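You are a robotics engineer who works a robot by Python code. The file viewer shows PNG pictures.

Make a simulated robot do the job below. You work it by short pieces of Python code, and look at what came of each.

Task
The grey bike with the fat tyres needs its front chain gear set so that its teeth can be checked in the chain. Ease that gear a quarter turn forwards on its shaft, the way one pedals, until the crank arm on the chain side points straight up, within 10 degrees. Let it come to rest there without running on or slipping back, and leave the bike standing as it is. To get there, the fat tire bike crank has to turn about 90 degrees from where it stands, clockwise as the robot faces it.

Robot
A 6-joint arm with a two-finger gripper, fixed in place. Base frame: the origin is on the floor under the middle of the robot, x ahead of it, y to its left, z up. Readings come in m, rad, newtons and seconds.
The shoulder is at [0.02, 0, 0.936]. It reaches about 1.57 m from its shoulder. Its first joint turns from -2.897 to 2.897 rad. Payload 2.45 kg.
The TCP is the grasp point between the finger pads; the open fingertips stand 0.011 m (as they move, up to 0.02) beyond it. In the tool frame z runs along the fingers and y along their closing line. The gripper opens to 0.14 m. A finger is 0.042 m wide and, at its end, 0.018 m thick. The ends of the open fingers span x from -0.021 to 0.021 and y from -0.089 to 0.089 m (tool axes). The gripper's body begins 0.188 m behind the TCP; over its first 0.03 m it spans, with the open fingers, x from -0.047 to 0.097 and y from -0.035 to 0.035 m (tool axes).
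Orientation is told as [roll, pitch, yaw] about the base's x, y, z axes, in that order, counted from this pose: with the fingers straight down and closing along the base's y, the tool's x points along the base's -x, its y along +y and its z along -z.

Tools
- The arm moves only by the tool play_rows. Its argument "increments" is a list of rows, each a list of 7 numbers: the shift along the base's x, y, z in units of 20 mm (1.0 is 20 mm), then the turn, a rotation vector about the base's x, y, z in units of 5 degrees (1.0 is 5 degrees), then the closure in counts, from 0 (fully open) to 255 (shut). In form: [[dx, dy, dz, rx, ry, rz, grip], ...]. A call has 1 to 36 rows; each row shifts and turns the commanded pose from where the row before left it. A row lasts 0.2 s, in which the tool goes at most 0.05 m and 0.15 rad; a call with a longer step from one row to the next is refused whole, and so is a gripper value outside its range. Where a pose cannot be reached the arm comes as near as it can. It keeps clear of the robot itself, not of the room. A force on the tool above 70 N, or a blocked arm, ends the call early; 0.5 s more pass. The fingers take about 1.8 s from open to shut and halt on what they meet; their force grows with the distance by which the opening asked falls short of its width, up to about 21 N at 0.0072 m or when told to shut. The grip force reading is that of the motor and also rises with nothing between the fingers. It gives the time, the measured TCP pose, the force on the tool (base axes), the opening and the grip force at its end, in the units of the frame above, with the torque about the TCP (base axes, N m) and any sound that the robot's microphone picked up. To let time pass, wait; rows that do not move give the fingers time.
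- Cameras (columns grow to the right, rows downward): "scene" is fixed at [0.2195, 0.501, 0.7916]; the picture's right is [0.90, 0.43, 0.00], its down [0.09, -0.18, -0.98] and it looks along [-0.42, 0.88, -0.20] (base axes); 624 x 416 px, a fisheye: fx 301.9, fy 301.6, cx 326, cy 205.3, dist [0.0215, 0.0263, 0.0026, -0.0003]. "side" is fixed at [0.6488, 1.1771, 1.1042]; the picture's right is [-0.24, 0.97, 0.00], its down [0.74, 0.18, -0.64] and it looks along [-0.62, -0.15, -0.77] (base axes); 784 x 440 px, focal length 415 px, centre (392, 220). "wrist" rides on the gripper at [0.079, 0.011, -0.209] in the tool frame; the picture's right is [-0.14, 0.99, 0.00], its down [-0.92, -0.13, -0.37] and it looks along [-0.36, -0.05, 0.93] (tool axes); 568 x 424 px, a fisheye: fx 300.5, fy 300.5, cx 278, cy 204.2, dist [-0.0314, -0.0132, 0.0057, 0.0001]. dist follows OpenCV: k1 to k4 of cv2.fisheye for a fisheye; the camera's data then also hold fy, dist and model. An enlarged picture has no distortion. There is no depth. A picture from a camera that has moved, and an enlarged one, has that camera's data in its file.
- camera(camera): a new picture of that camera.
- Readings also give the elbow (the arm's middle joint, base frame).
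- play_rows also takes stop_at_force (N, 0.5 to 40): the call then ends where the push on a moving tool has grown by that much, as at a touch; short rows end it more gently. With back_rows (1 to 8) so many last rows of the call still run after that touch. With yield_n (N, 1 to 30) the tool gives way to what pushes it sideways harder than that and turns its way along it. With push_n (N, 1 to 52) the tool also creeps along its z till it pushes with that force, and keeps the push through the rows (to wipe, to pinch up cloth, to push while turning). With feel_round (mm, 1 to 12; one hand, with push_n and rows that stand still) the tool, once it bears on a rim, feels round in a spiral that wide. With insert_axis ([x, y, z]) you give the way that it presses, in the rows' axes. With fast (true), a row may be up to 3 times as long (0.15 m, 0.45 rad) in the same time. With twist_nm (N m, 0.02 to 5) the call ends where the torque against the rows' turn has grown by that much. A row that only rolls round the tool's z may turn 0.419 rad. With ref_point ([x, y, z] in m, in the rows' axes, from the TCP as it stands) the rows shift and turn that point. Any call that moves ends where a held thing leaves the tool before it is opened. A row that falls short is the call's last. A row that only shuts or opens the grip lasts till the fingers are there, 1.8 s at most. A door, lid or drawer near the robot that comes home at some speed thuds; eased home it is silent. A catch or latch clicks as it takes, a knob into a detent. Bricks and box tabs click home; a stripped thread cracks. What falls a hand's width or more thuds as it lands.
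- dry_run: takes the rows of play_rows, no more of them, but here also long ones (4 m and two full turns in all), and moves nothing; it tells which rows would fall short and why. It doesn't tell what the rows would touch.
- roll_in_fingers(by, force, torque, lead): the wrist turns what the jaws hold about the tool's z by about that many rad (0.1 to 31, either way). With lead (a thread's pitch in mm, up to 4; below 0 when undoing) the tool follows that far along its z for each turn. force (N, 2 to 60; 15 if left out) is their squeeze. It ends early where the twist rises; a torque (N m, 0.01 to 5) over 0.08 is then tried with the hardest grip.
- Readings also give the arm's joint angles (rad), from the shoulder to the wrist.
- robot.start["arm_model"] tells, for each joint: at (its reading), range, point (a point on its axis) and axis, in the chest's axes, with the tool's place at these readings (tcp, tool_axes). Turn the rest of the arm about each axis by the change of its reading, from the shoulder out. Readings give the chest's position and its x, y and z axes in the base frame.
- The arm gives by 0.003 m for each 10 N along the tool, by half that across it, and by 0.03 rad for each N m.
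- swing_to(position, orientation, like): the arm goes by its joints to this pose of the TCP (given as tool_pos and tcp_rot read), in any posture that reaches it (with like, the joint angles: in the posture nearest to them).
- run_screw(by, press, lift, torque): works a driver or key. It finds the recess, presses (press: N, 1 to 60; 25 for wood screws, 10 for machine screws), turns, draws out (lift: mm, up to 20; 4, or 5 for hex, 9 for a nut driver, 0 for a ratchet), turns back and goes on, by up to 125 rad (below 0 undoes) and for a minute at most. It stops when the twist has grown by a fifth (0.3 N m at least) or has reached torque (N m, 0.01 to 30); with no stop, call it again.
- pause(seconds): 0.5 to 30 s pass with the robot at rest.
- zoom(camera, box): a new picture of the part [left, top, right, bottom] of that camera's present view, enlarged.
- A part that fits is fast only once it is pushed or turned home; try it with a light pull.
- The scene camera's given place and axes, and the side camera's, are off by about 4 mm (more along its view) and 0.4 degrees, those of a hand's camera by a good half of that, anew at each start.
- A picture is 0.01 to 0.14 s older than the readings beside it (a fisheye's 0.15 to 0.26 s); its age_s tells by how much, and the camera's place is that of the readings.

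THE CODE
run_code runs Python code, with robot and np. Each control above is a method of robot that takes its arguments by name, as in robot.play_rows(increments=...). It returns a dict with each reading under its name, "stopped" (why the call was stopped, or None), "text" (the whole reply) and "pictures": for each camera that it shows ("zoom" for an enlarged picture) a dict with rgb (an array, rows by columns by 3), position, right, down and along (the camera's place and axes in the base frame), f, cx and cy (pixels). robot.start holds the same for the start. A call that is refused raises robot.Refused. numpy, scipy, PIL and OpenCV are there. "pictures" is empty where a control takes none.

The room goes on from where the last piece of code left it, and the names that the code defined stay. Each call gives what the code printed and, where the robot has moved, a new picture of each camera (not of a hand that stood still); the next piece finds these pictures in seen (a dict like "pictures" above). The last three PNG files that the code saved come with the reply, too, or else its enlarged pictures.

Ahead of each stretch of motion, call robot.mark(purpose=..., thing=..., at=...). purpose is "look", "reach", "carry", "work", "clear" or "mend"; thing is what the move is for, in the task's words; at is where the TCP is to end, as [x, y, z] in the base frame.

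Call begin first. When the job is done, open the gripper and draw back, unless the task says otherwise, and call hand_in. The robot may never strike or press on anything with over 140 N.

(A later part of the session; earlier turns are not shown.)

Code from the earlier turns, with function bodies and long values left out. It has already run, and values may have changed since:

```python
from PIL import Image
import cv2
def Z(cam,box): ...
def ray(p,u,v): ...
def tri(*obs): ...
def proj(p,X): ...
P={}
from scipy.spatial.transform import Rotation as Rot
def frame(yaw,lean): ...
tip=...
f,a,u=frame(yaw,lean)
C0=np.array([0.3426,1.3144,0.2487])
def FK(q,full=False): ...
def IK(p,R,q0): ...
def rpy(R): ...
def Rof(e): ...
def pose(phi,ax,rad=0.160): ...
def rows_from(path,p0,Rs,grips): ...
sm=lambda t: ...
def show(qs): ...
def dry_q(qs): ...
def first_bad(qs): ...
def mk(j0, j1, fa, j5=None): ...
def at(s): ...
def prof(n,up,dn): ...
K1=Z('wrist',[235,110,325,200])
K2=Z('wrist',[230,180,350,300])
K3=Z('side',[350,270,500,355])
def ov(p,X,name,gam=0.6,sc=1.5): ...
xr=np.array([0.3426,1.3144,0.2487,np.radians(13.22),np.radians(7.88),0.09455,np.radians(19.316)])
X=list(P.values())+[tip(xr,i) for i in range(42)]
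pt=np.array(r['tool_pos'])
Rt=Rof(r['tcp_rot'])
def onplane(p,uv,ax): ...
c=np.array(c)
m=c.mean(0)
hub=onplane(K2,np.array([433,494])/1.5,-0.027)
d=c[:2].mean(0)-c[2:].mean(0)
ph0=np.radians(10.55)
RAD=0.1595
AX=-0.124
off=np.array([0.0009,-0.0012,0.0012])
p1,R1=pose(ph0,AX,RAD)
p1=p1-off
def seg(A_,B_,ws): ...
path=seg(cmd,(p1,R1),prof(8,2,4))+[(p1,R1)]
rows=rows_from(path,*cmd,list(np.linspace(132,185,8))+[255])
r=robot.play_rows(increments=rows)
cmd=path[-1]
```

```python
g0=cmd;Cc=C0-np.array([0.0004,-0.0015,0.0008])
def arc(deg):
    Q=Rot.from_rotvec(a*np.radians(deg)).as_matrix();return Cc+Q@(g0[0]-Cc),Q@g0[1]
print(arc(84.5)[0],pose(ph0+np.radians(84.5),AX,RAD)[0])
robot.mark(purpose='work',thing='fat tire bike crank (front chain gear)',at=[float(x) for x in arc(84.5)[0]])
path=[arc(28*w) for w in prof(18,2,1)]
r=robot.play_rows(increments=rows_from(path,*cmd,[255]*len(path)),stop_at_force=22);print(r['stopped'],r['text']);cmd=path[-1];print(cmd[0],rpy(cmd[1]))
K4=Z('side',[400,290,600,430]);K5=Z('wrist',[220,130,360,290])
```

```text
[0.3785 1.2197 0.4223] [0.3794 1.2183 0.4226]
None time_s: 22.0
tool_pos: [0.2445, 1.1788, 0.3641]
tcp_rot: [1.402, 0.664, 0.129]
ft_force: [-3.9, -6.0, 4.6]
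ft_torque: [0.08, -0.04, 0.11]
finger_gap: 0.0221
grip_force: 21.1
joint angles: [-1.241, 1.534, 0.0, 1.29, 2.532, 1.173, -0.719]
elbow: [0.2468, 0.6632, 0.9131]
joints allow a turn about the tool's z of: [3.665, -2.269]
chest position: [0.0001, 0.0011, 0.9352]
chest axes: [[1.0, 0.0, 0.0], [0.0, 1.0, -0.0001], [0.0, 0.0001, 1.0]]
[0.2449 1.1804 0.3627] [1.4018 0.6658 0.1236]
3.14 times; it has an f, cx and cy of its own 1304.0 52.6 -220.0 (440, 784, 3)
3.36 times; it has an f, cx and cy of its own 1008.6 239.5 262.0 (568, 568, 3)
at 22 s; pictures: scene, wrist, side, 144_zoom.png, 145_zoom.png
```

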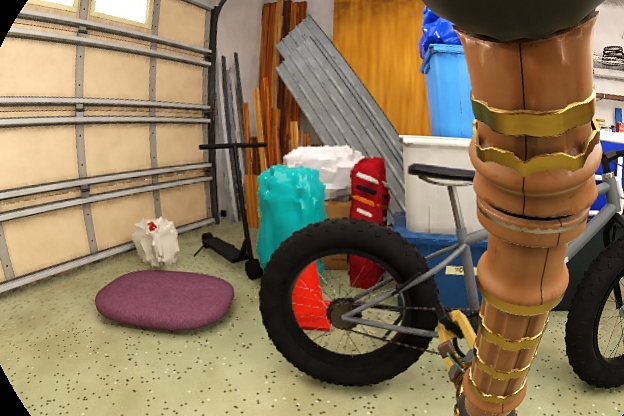

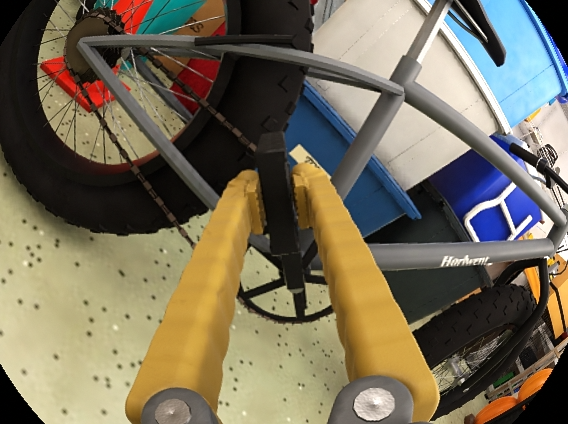

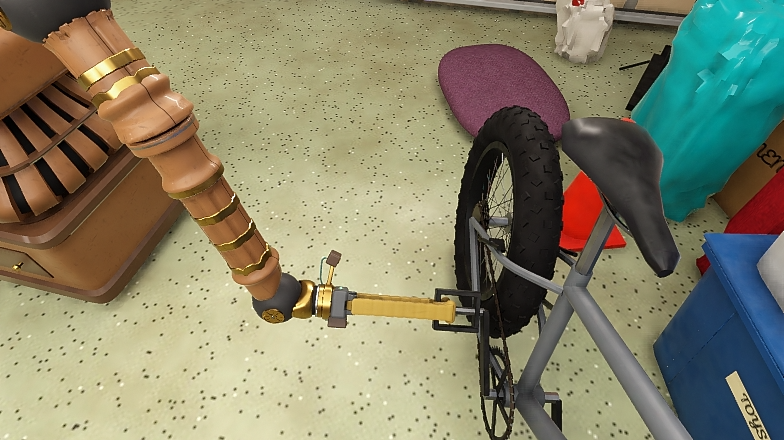

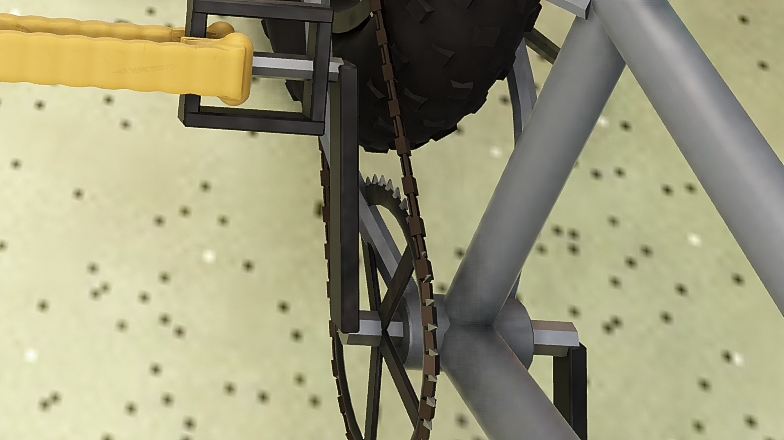

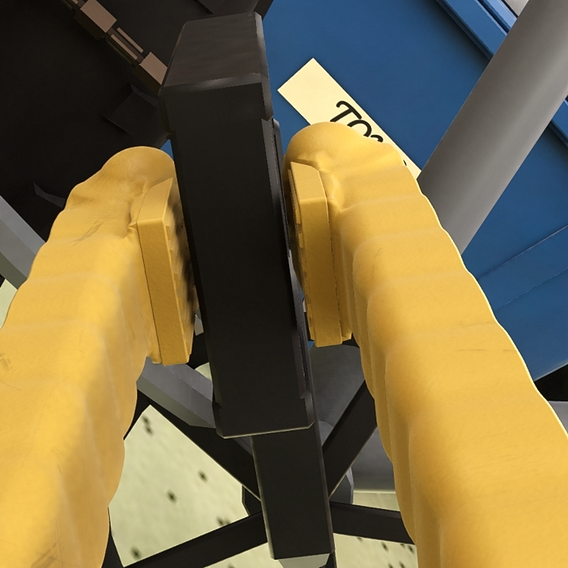

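```python
def arc2(deg):
    p,R=arc(deg);k=min(1,(deg-28)/20)
    ph=ph0+np.radians(deg)
    return p+k*(0.002*np.sin(np.radians(deg))*R[:,0]-0.0026*(np.sin(ph)-np.sin(ph0))/(1-np.sin(ph0))*a),R
path=[arc2(28+56.5*w) for w in prof(36,1,4)]
r=robot.play_rows(increments=rows_from(path,*cmd,[255]*len(path)),stop_at_force=20);print(r['stopped'],r['text']);cmd=path[-1];print(cmd[0],rpy(cmd[1]))
d=np.array(r['tool_pos'])-C0;print('angle',np.degrees(np.arctan2(d@u,d@-f)))
print('force tool',np.array(r['ft_force'])@cmd[1])
K4=Z('side',[400,310,600,440]);K5=Z('wrist',[220,170,370,330])
```

```text
None time_s: 29.5
tool_pos: [0.3794, 1.2169, 0.4241]
tcp_rot: [-0.59, 1.41, -1.931]
ft_force: [-1.6, 6.5, -4.7]
ft_torque: [-0.18, -0.1, -0.09]
finger_gap: 0.0221
grip_force: 20.9
joint angles: [-1.126, 1.515, 0.0, 1.129, 2.351, 1.065, 0.44]
elbow: [0.3211, 0.6308, 0.9281]
joints allow a turn about the tool's z of: [2.443, -3.316]
chest position: [0.0002, 0.0011, 0.9352]
chest axes: [[1.0, 0.0, -0.0001], [0.0, 1.0, -0.0003], [0.0001, 0.0003, 1.0]]
[0.3792 1.2175 0.4246] [-0.5832  1.4117 -1.9312]
angle 94.90359097568081
force tool [-3.7663  0.2474  7.2563]
3.38 times; it has an f, cx and cy of its own 1404.3 26.5 -304.6 (440, 784, 3)
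3.23 times; it has an f, cx and cy of its own 971.3 220.1 114.9 (568, 568, 3)
at 30 s; pictures: scene, wrist, side, 148_zoom.png, 149_zoom.png
```

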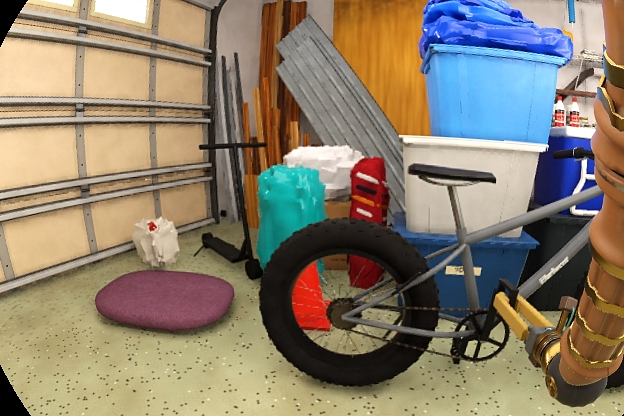

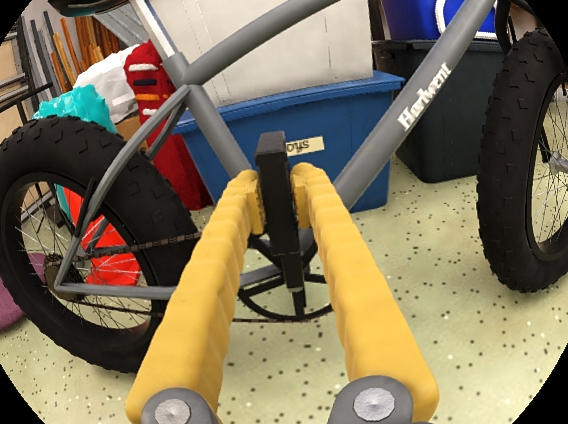

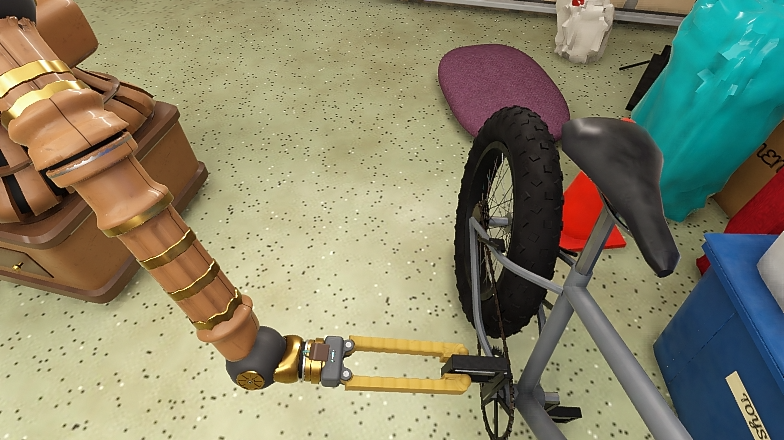

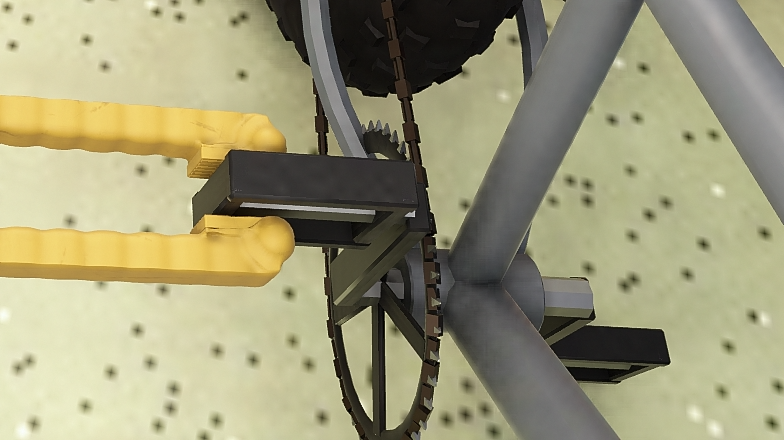

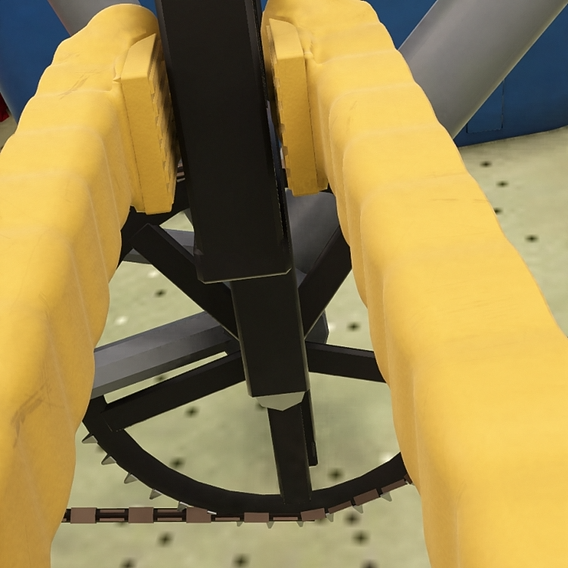

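```python
pe=cmd[0]-0.15*a
robot.mark(purpose='clear',thing='fat tire bike crank (chain-side pedal)',at=[float(x) for x in pe])
path=[cmd]+seg(cmd,(pe,cmd[1]),prof(9,3,3))
rows=rows_from(path,*cmd,[160]+list(np.linspace(140,0,8))+[0])
t=robot.dry_run(increments=rows)['text'];print(t)
if 'every row' in t:
    r=robot.play_rows(increments=rows);print(r['stopped'],r['text']);cmd=path[-1]
    K1=Z('wrist',[235,110,325,200]);K2=Z('wrist',[220,150,350,280]);K3=Z('scene',[440,270,540,370])
```

```text
every row is in reach
None time_s: 33.4
tool_pos: [0.4125, 1.0699, 0.4453]
tcp_rot: [-0.566, 1.41, -1.914]
ft_force: [0.6, 0.3, 0.0]
ft_torque: [0.0, 0.01, -0.01]
finger_gap: 0.1401
grip_force: 0.1
joint angles: [-1.023, 1.403, 0.0, 1.466, 2.316, 1.248, 0.286]
elbow: [0.387, 0.5969, 1.005]
joints allow a turn about the tool's z of: [2.618, -3.142]
chest position: [0.0002, 0.0011, 0.9352]
chest axes: [[1.0, 0.0, -0.0001], [0.0, 1.0, -0.0002], [0.0001, 0.0002, 1.0]]
6.01 times; it has an f, cx and cy of its own 1806.2 270.8 593.0 (568, 568, 3)
4.19 times; it has an f, cx and cy of its own 1258.3 252.1 235.1 (568, 568, 3)
3.88 times; it has an f, cx and cy of its own 1172.7 -470.6 -243.3 (624, 624, 3)
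at 33 s; pictures: scene, wrist, side, 153_zoom.png, 154_zoom.png, 155_zoom.png
```

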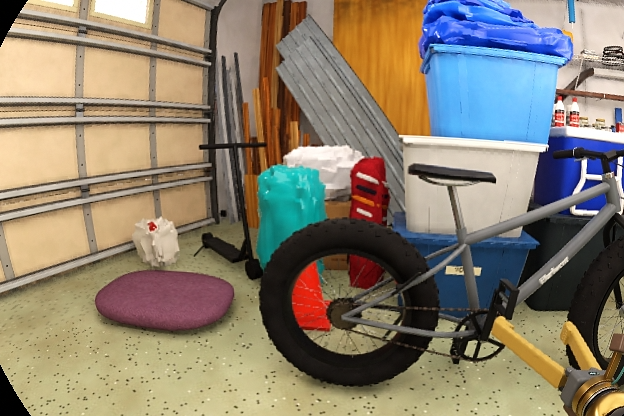

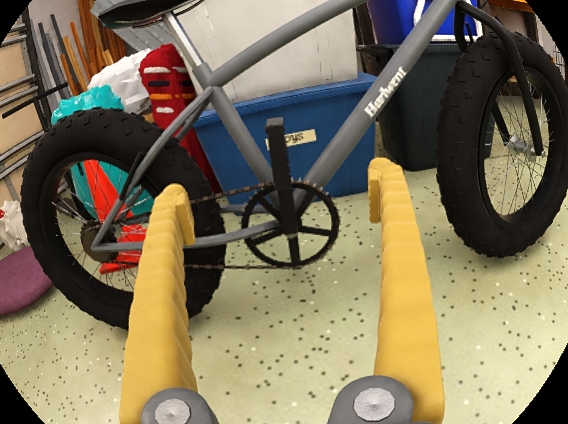

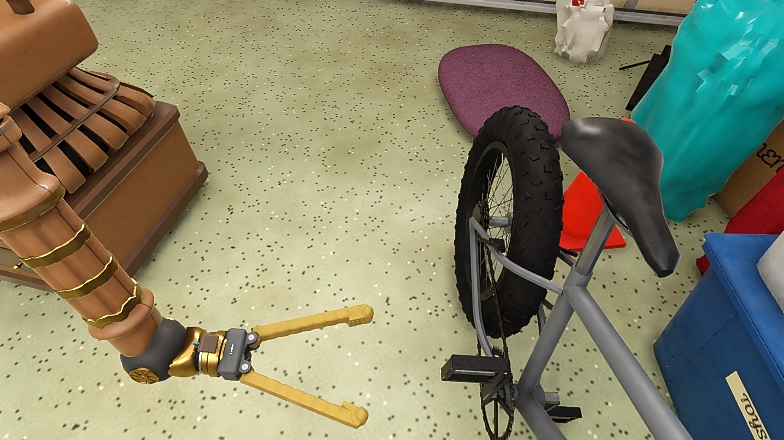

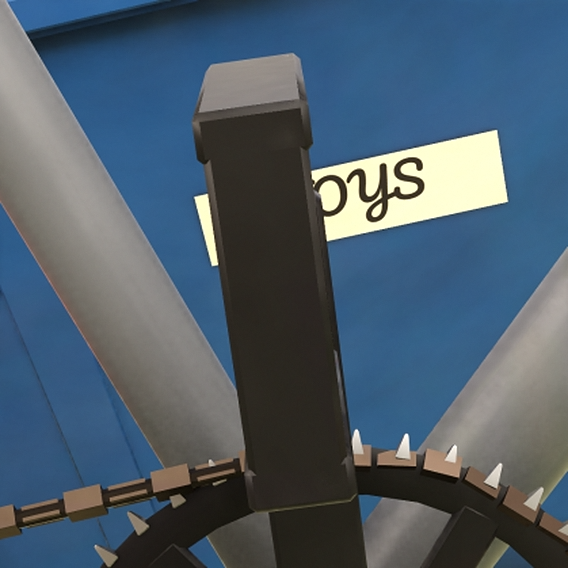

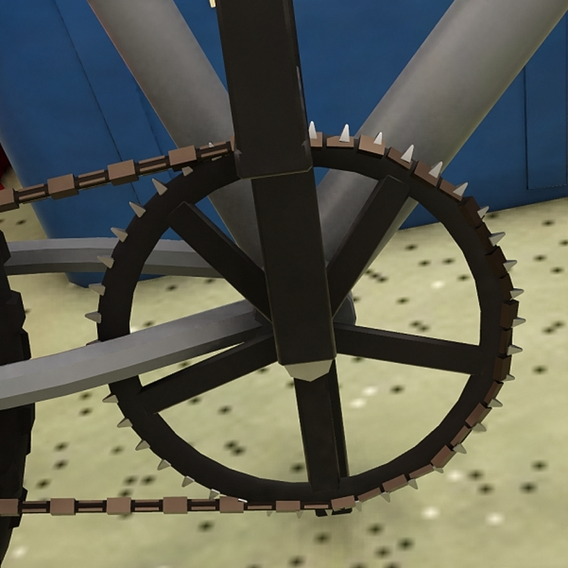

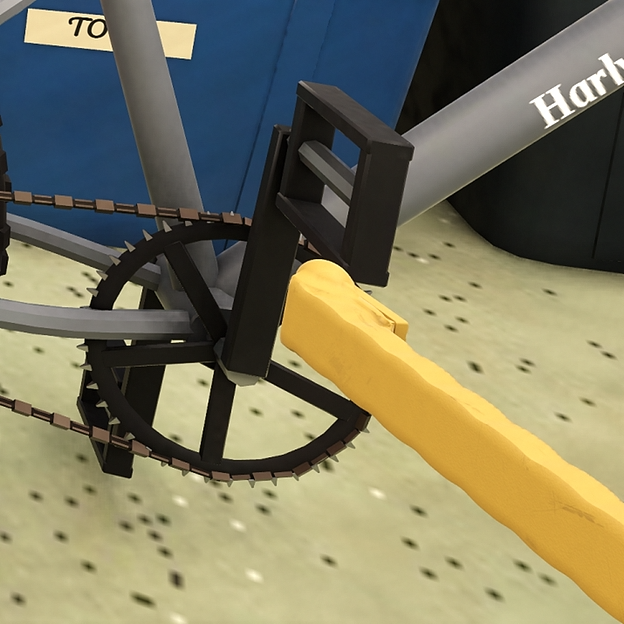

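```python
def ang(p,cs_,hubp,hubuv):
    c=np.array([onplane(p,x,-0.136) for x in cs_]);h=onplane(hubp,hubuv,-0.027);m=c.mean(0)-h
    return np.degrees(np.arctan2(m[1],m[0])),np.hypot(*m),h
print('wrist',ang(K1,[(193,120),(307,103),(249,512),(357,499)],K2,(306,363)))
print('scene',ang(K3,[(368,141),(414,147),(348,281),(388,286)],K3,(244,373)))
robot.pause(seconds=2)
K1b=Z('wrist',[235,110,325,200])
g=lambda im:cv2.cvtColor(im,cv2.COLOR_RGB2GRAY).astype(np.float32)
print('pedal shift px',cv2.phaseCorrelate(g(K1['rgb'][30:140,170:340]),g(K1b['rgb'][30:140,170:340])))
s0=robot.start['pictures']['side']['rgb'];s1=robot.camera(camera='side')['pictures']['side']['rgb']
print('saddle shift px',cv2.phaseCorrelate(g(s0[110:290,550:690]),g(s1[110:290,550:690])),np.abs(g(s0[110:290,550:690])-g(s1[110:290,550:690])).mean())
```

```text
wrist (np.float64(95.3265507140093), np.float64(0.1597062298695412), array([0.0004, 0.0015]))
scene (np.float64(96.36679591451254), np.float64(0.15893096926199202), array([0.0011, 0.0001]))
6.01 times; it has an f, cx and cy of its own 1806.2 270.8 593.0 (568, 568, 3)
pedal shift px ((-0.4330704281816651, -0.801252720522136), 0.9126890867727774)
saddle shift px ((-0.0034643611504492355, 0.001740527061741659), 0.9983517394021705) 1.0642064
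at 35 s; pictures: scene, wrist, side, 158_zoom.png
```

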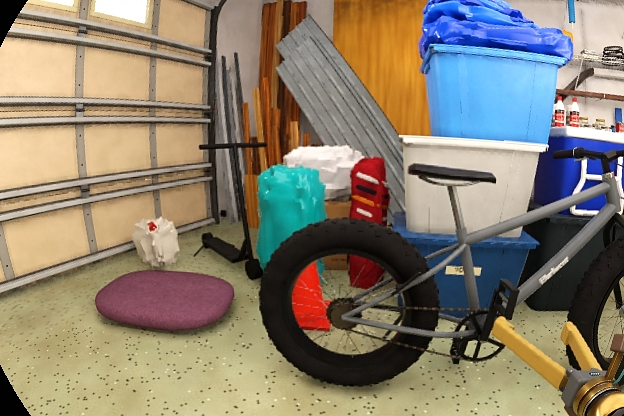

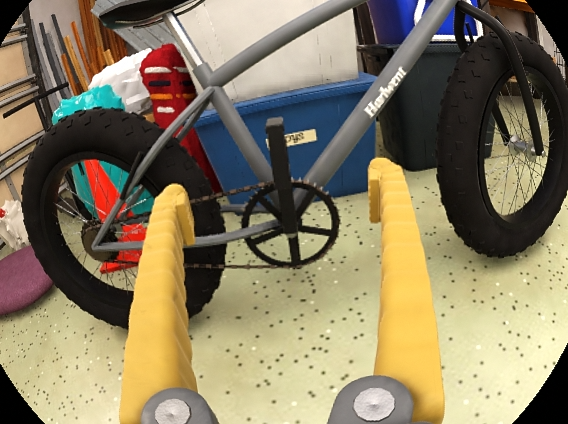

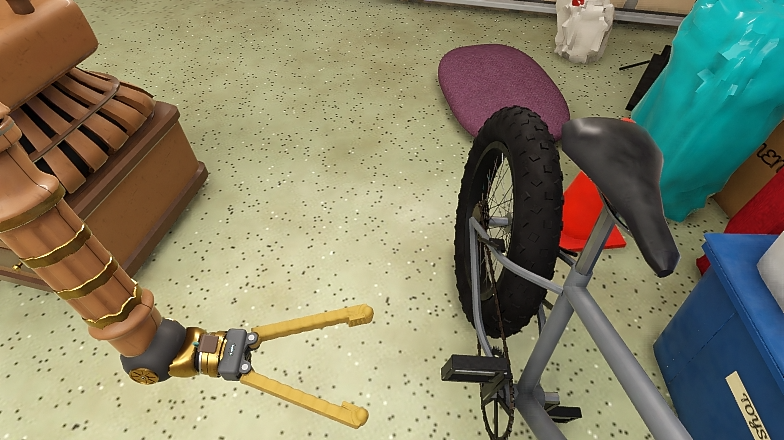

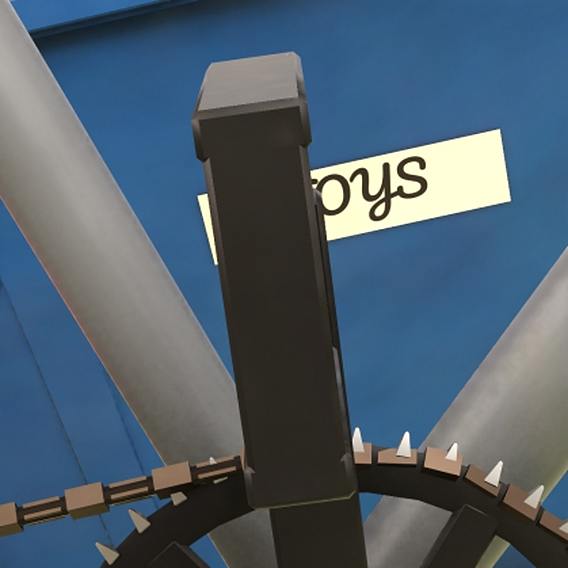

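Request:
hand_in()

```text
Handed in.
```

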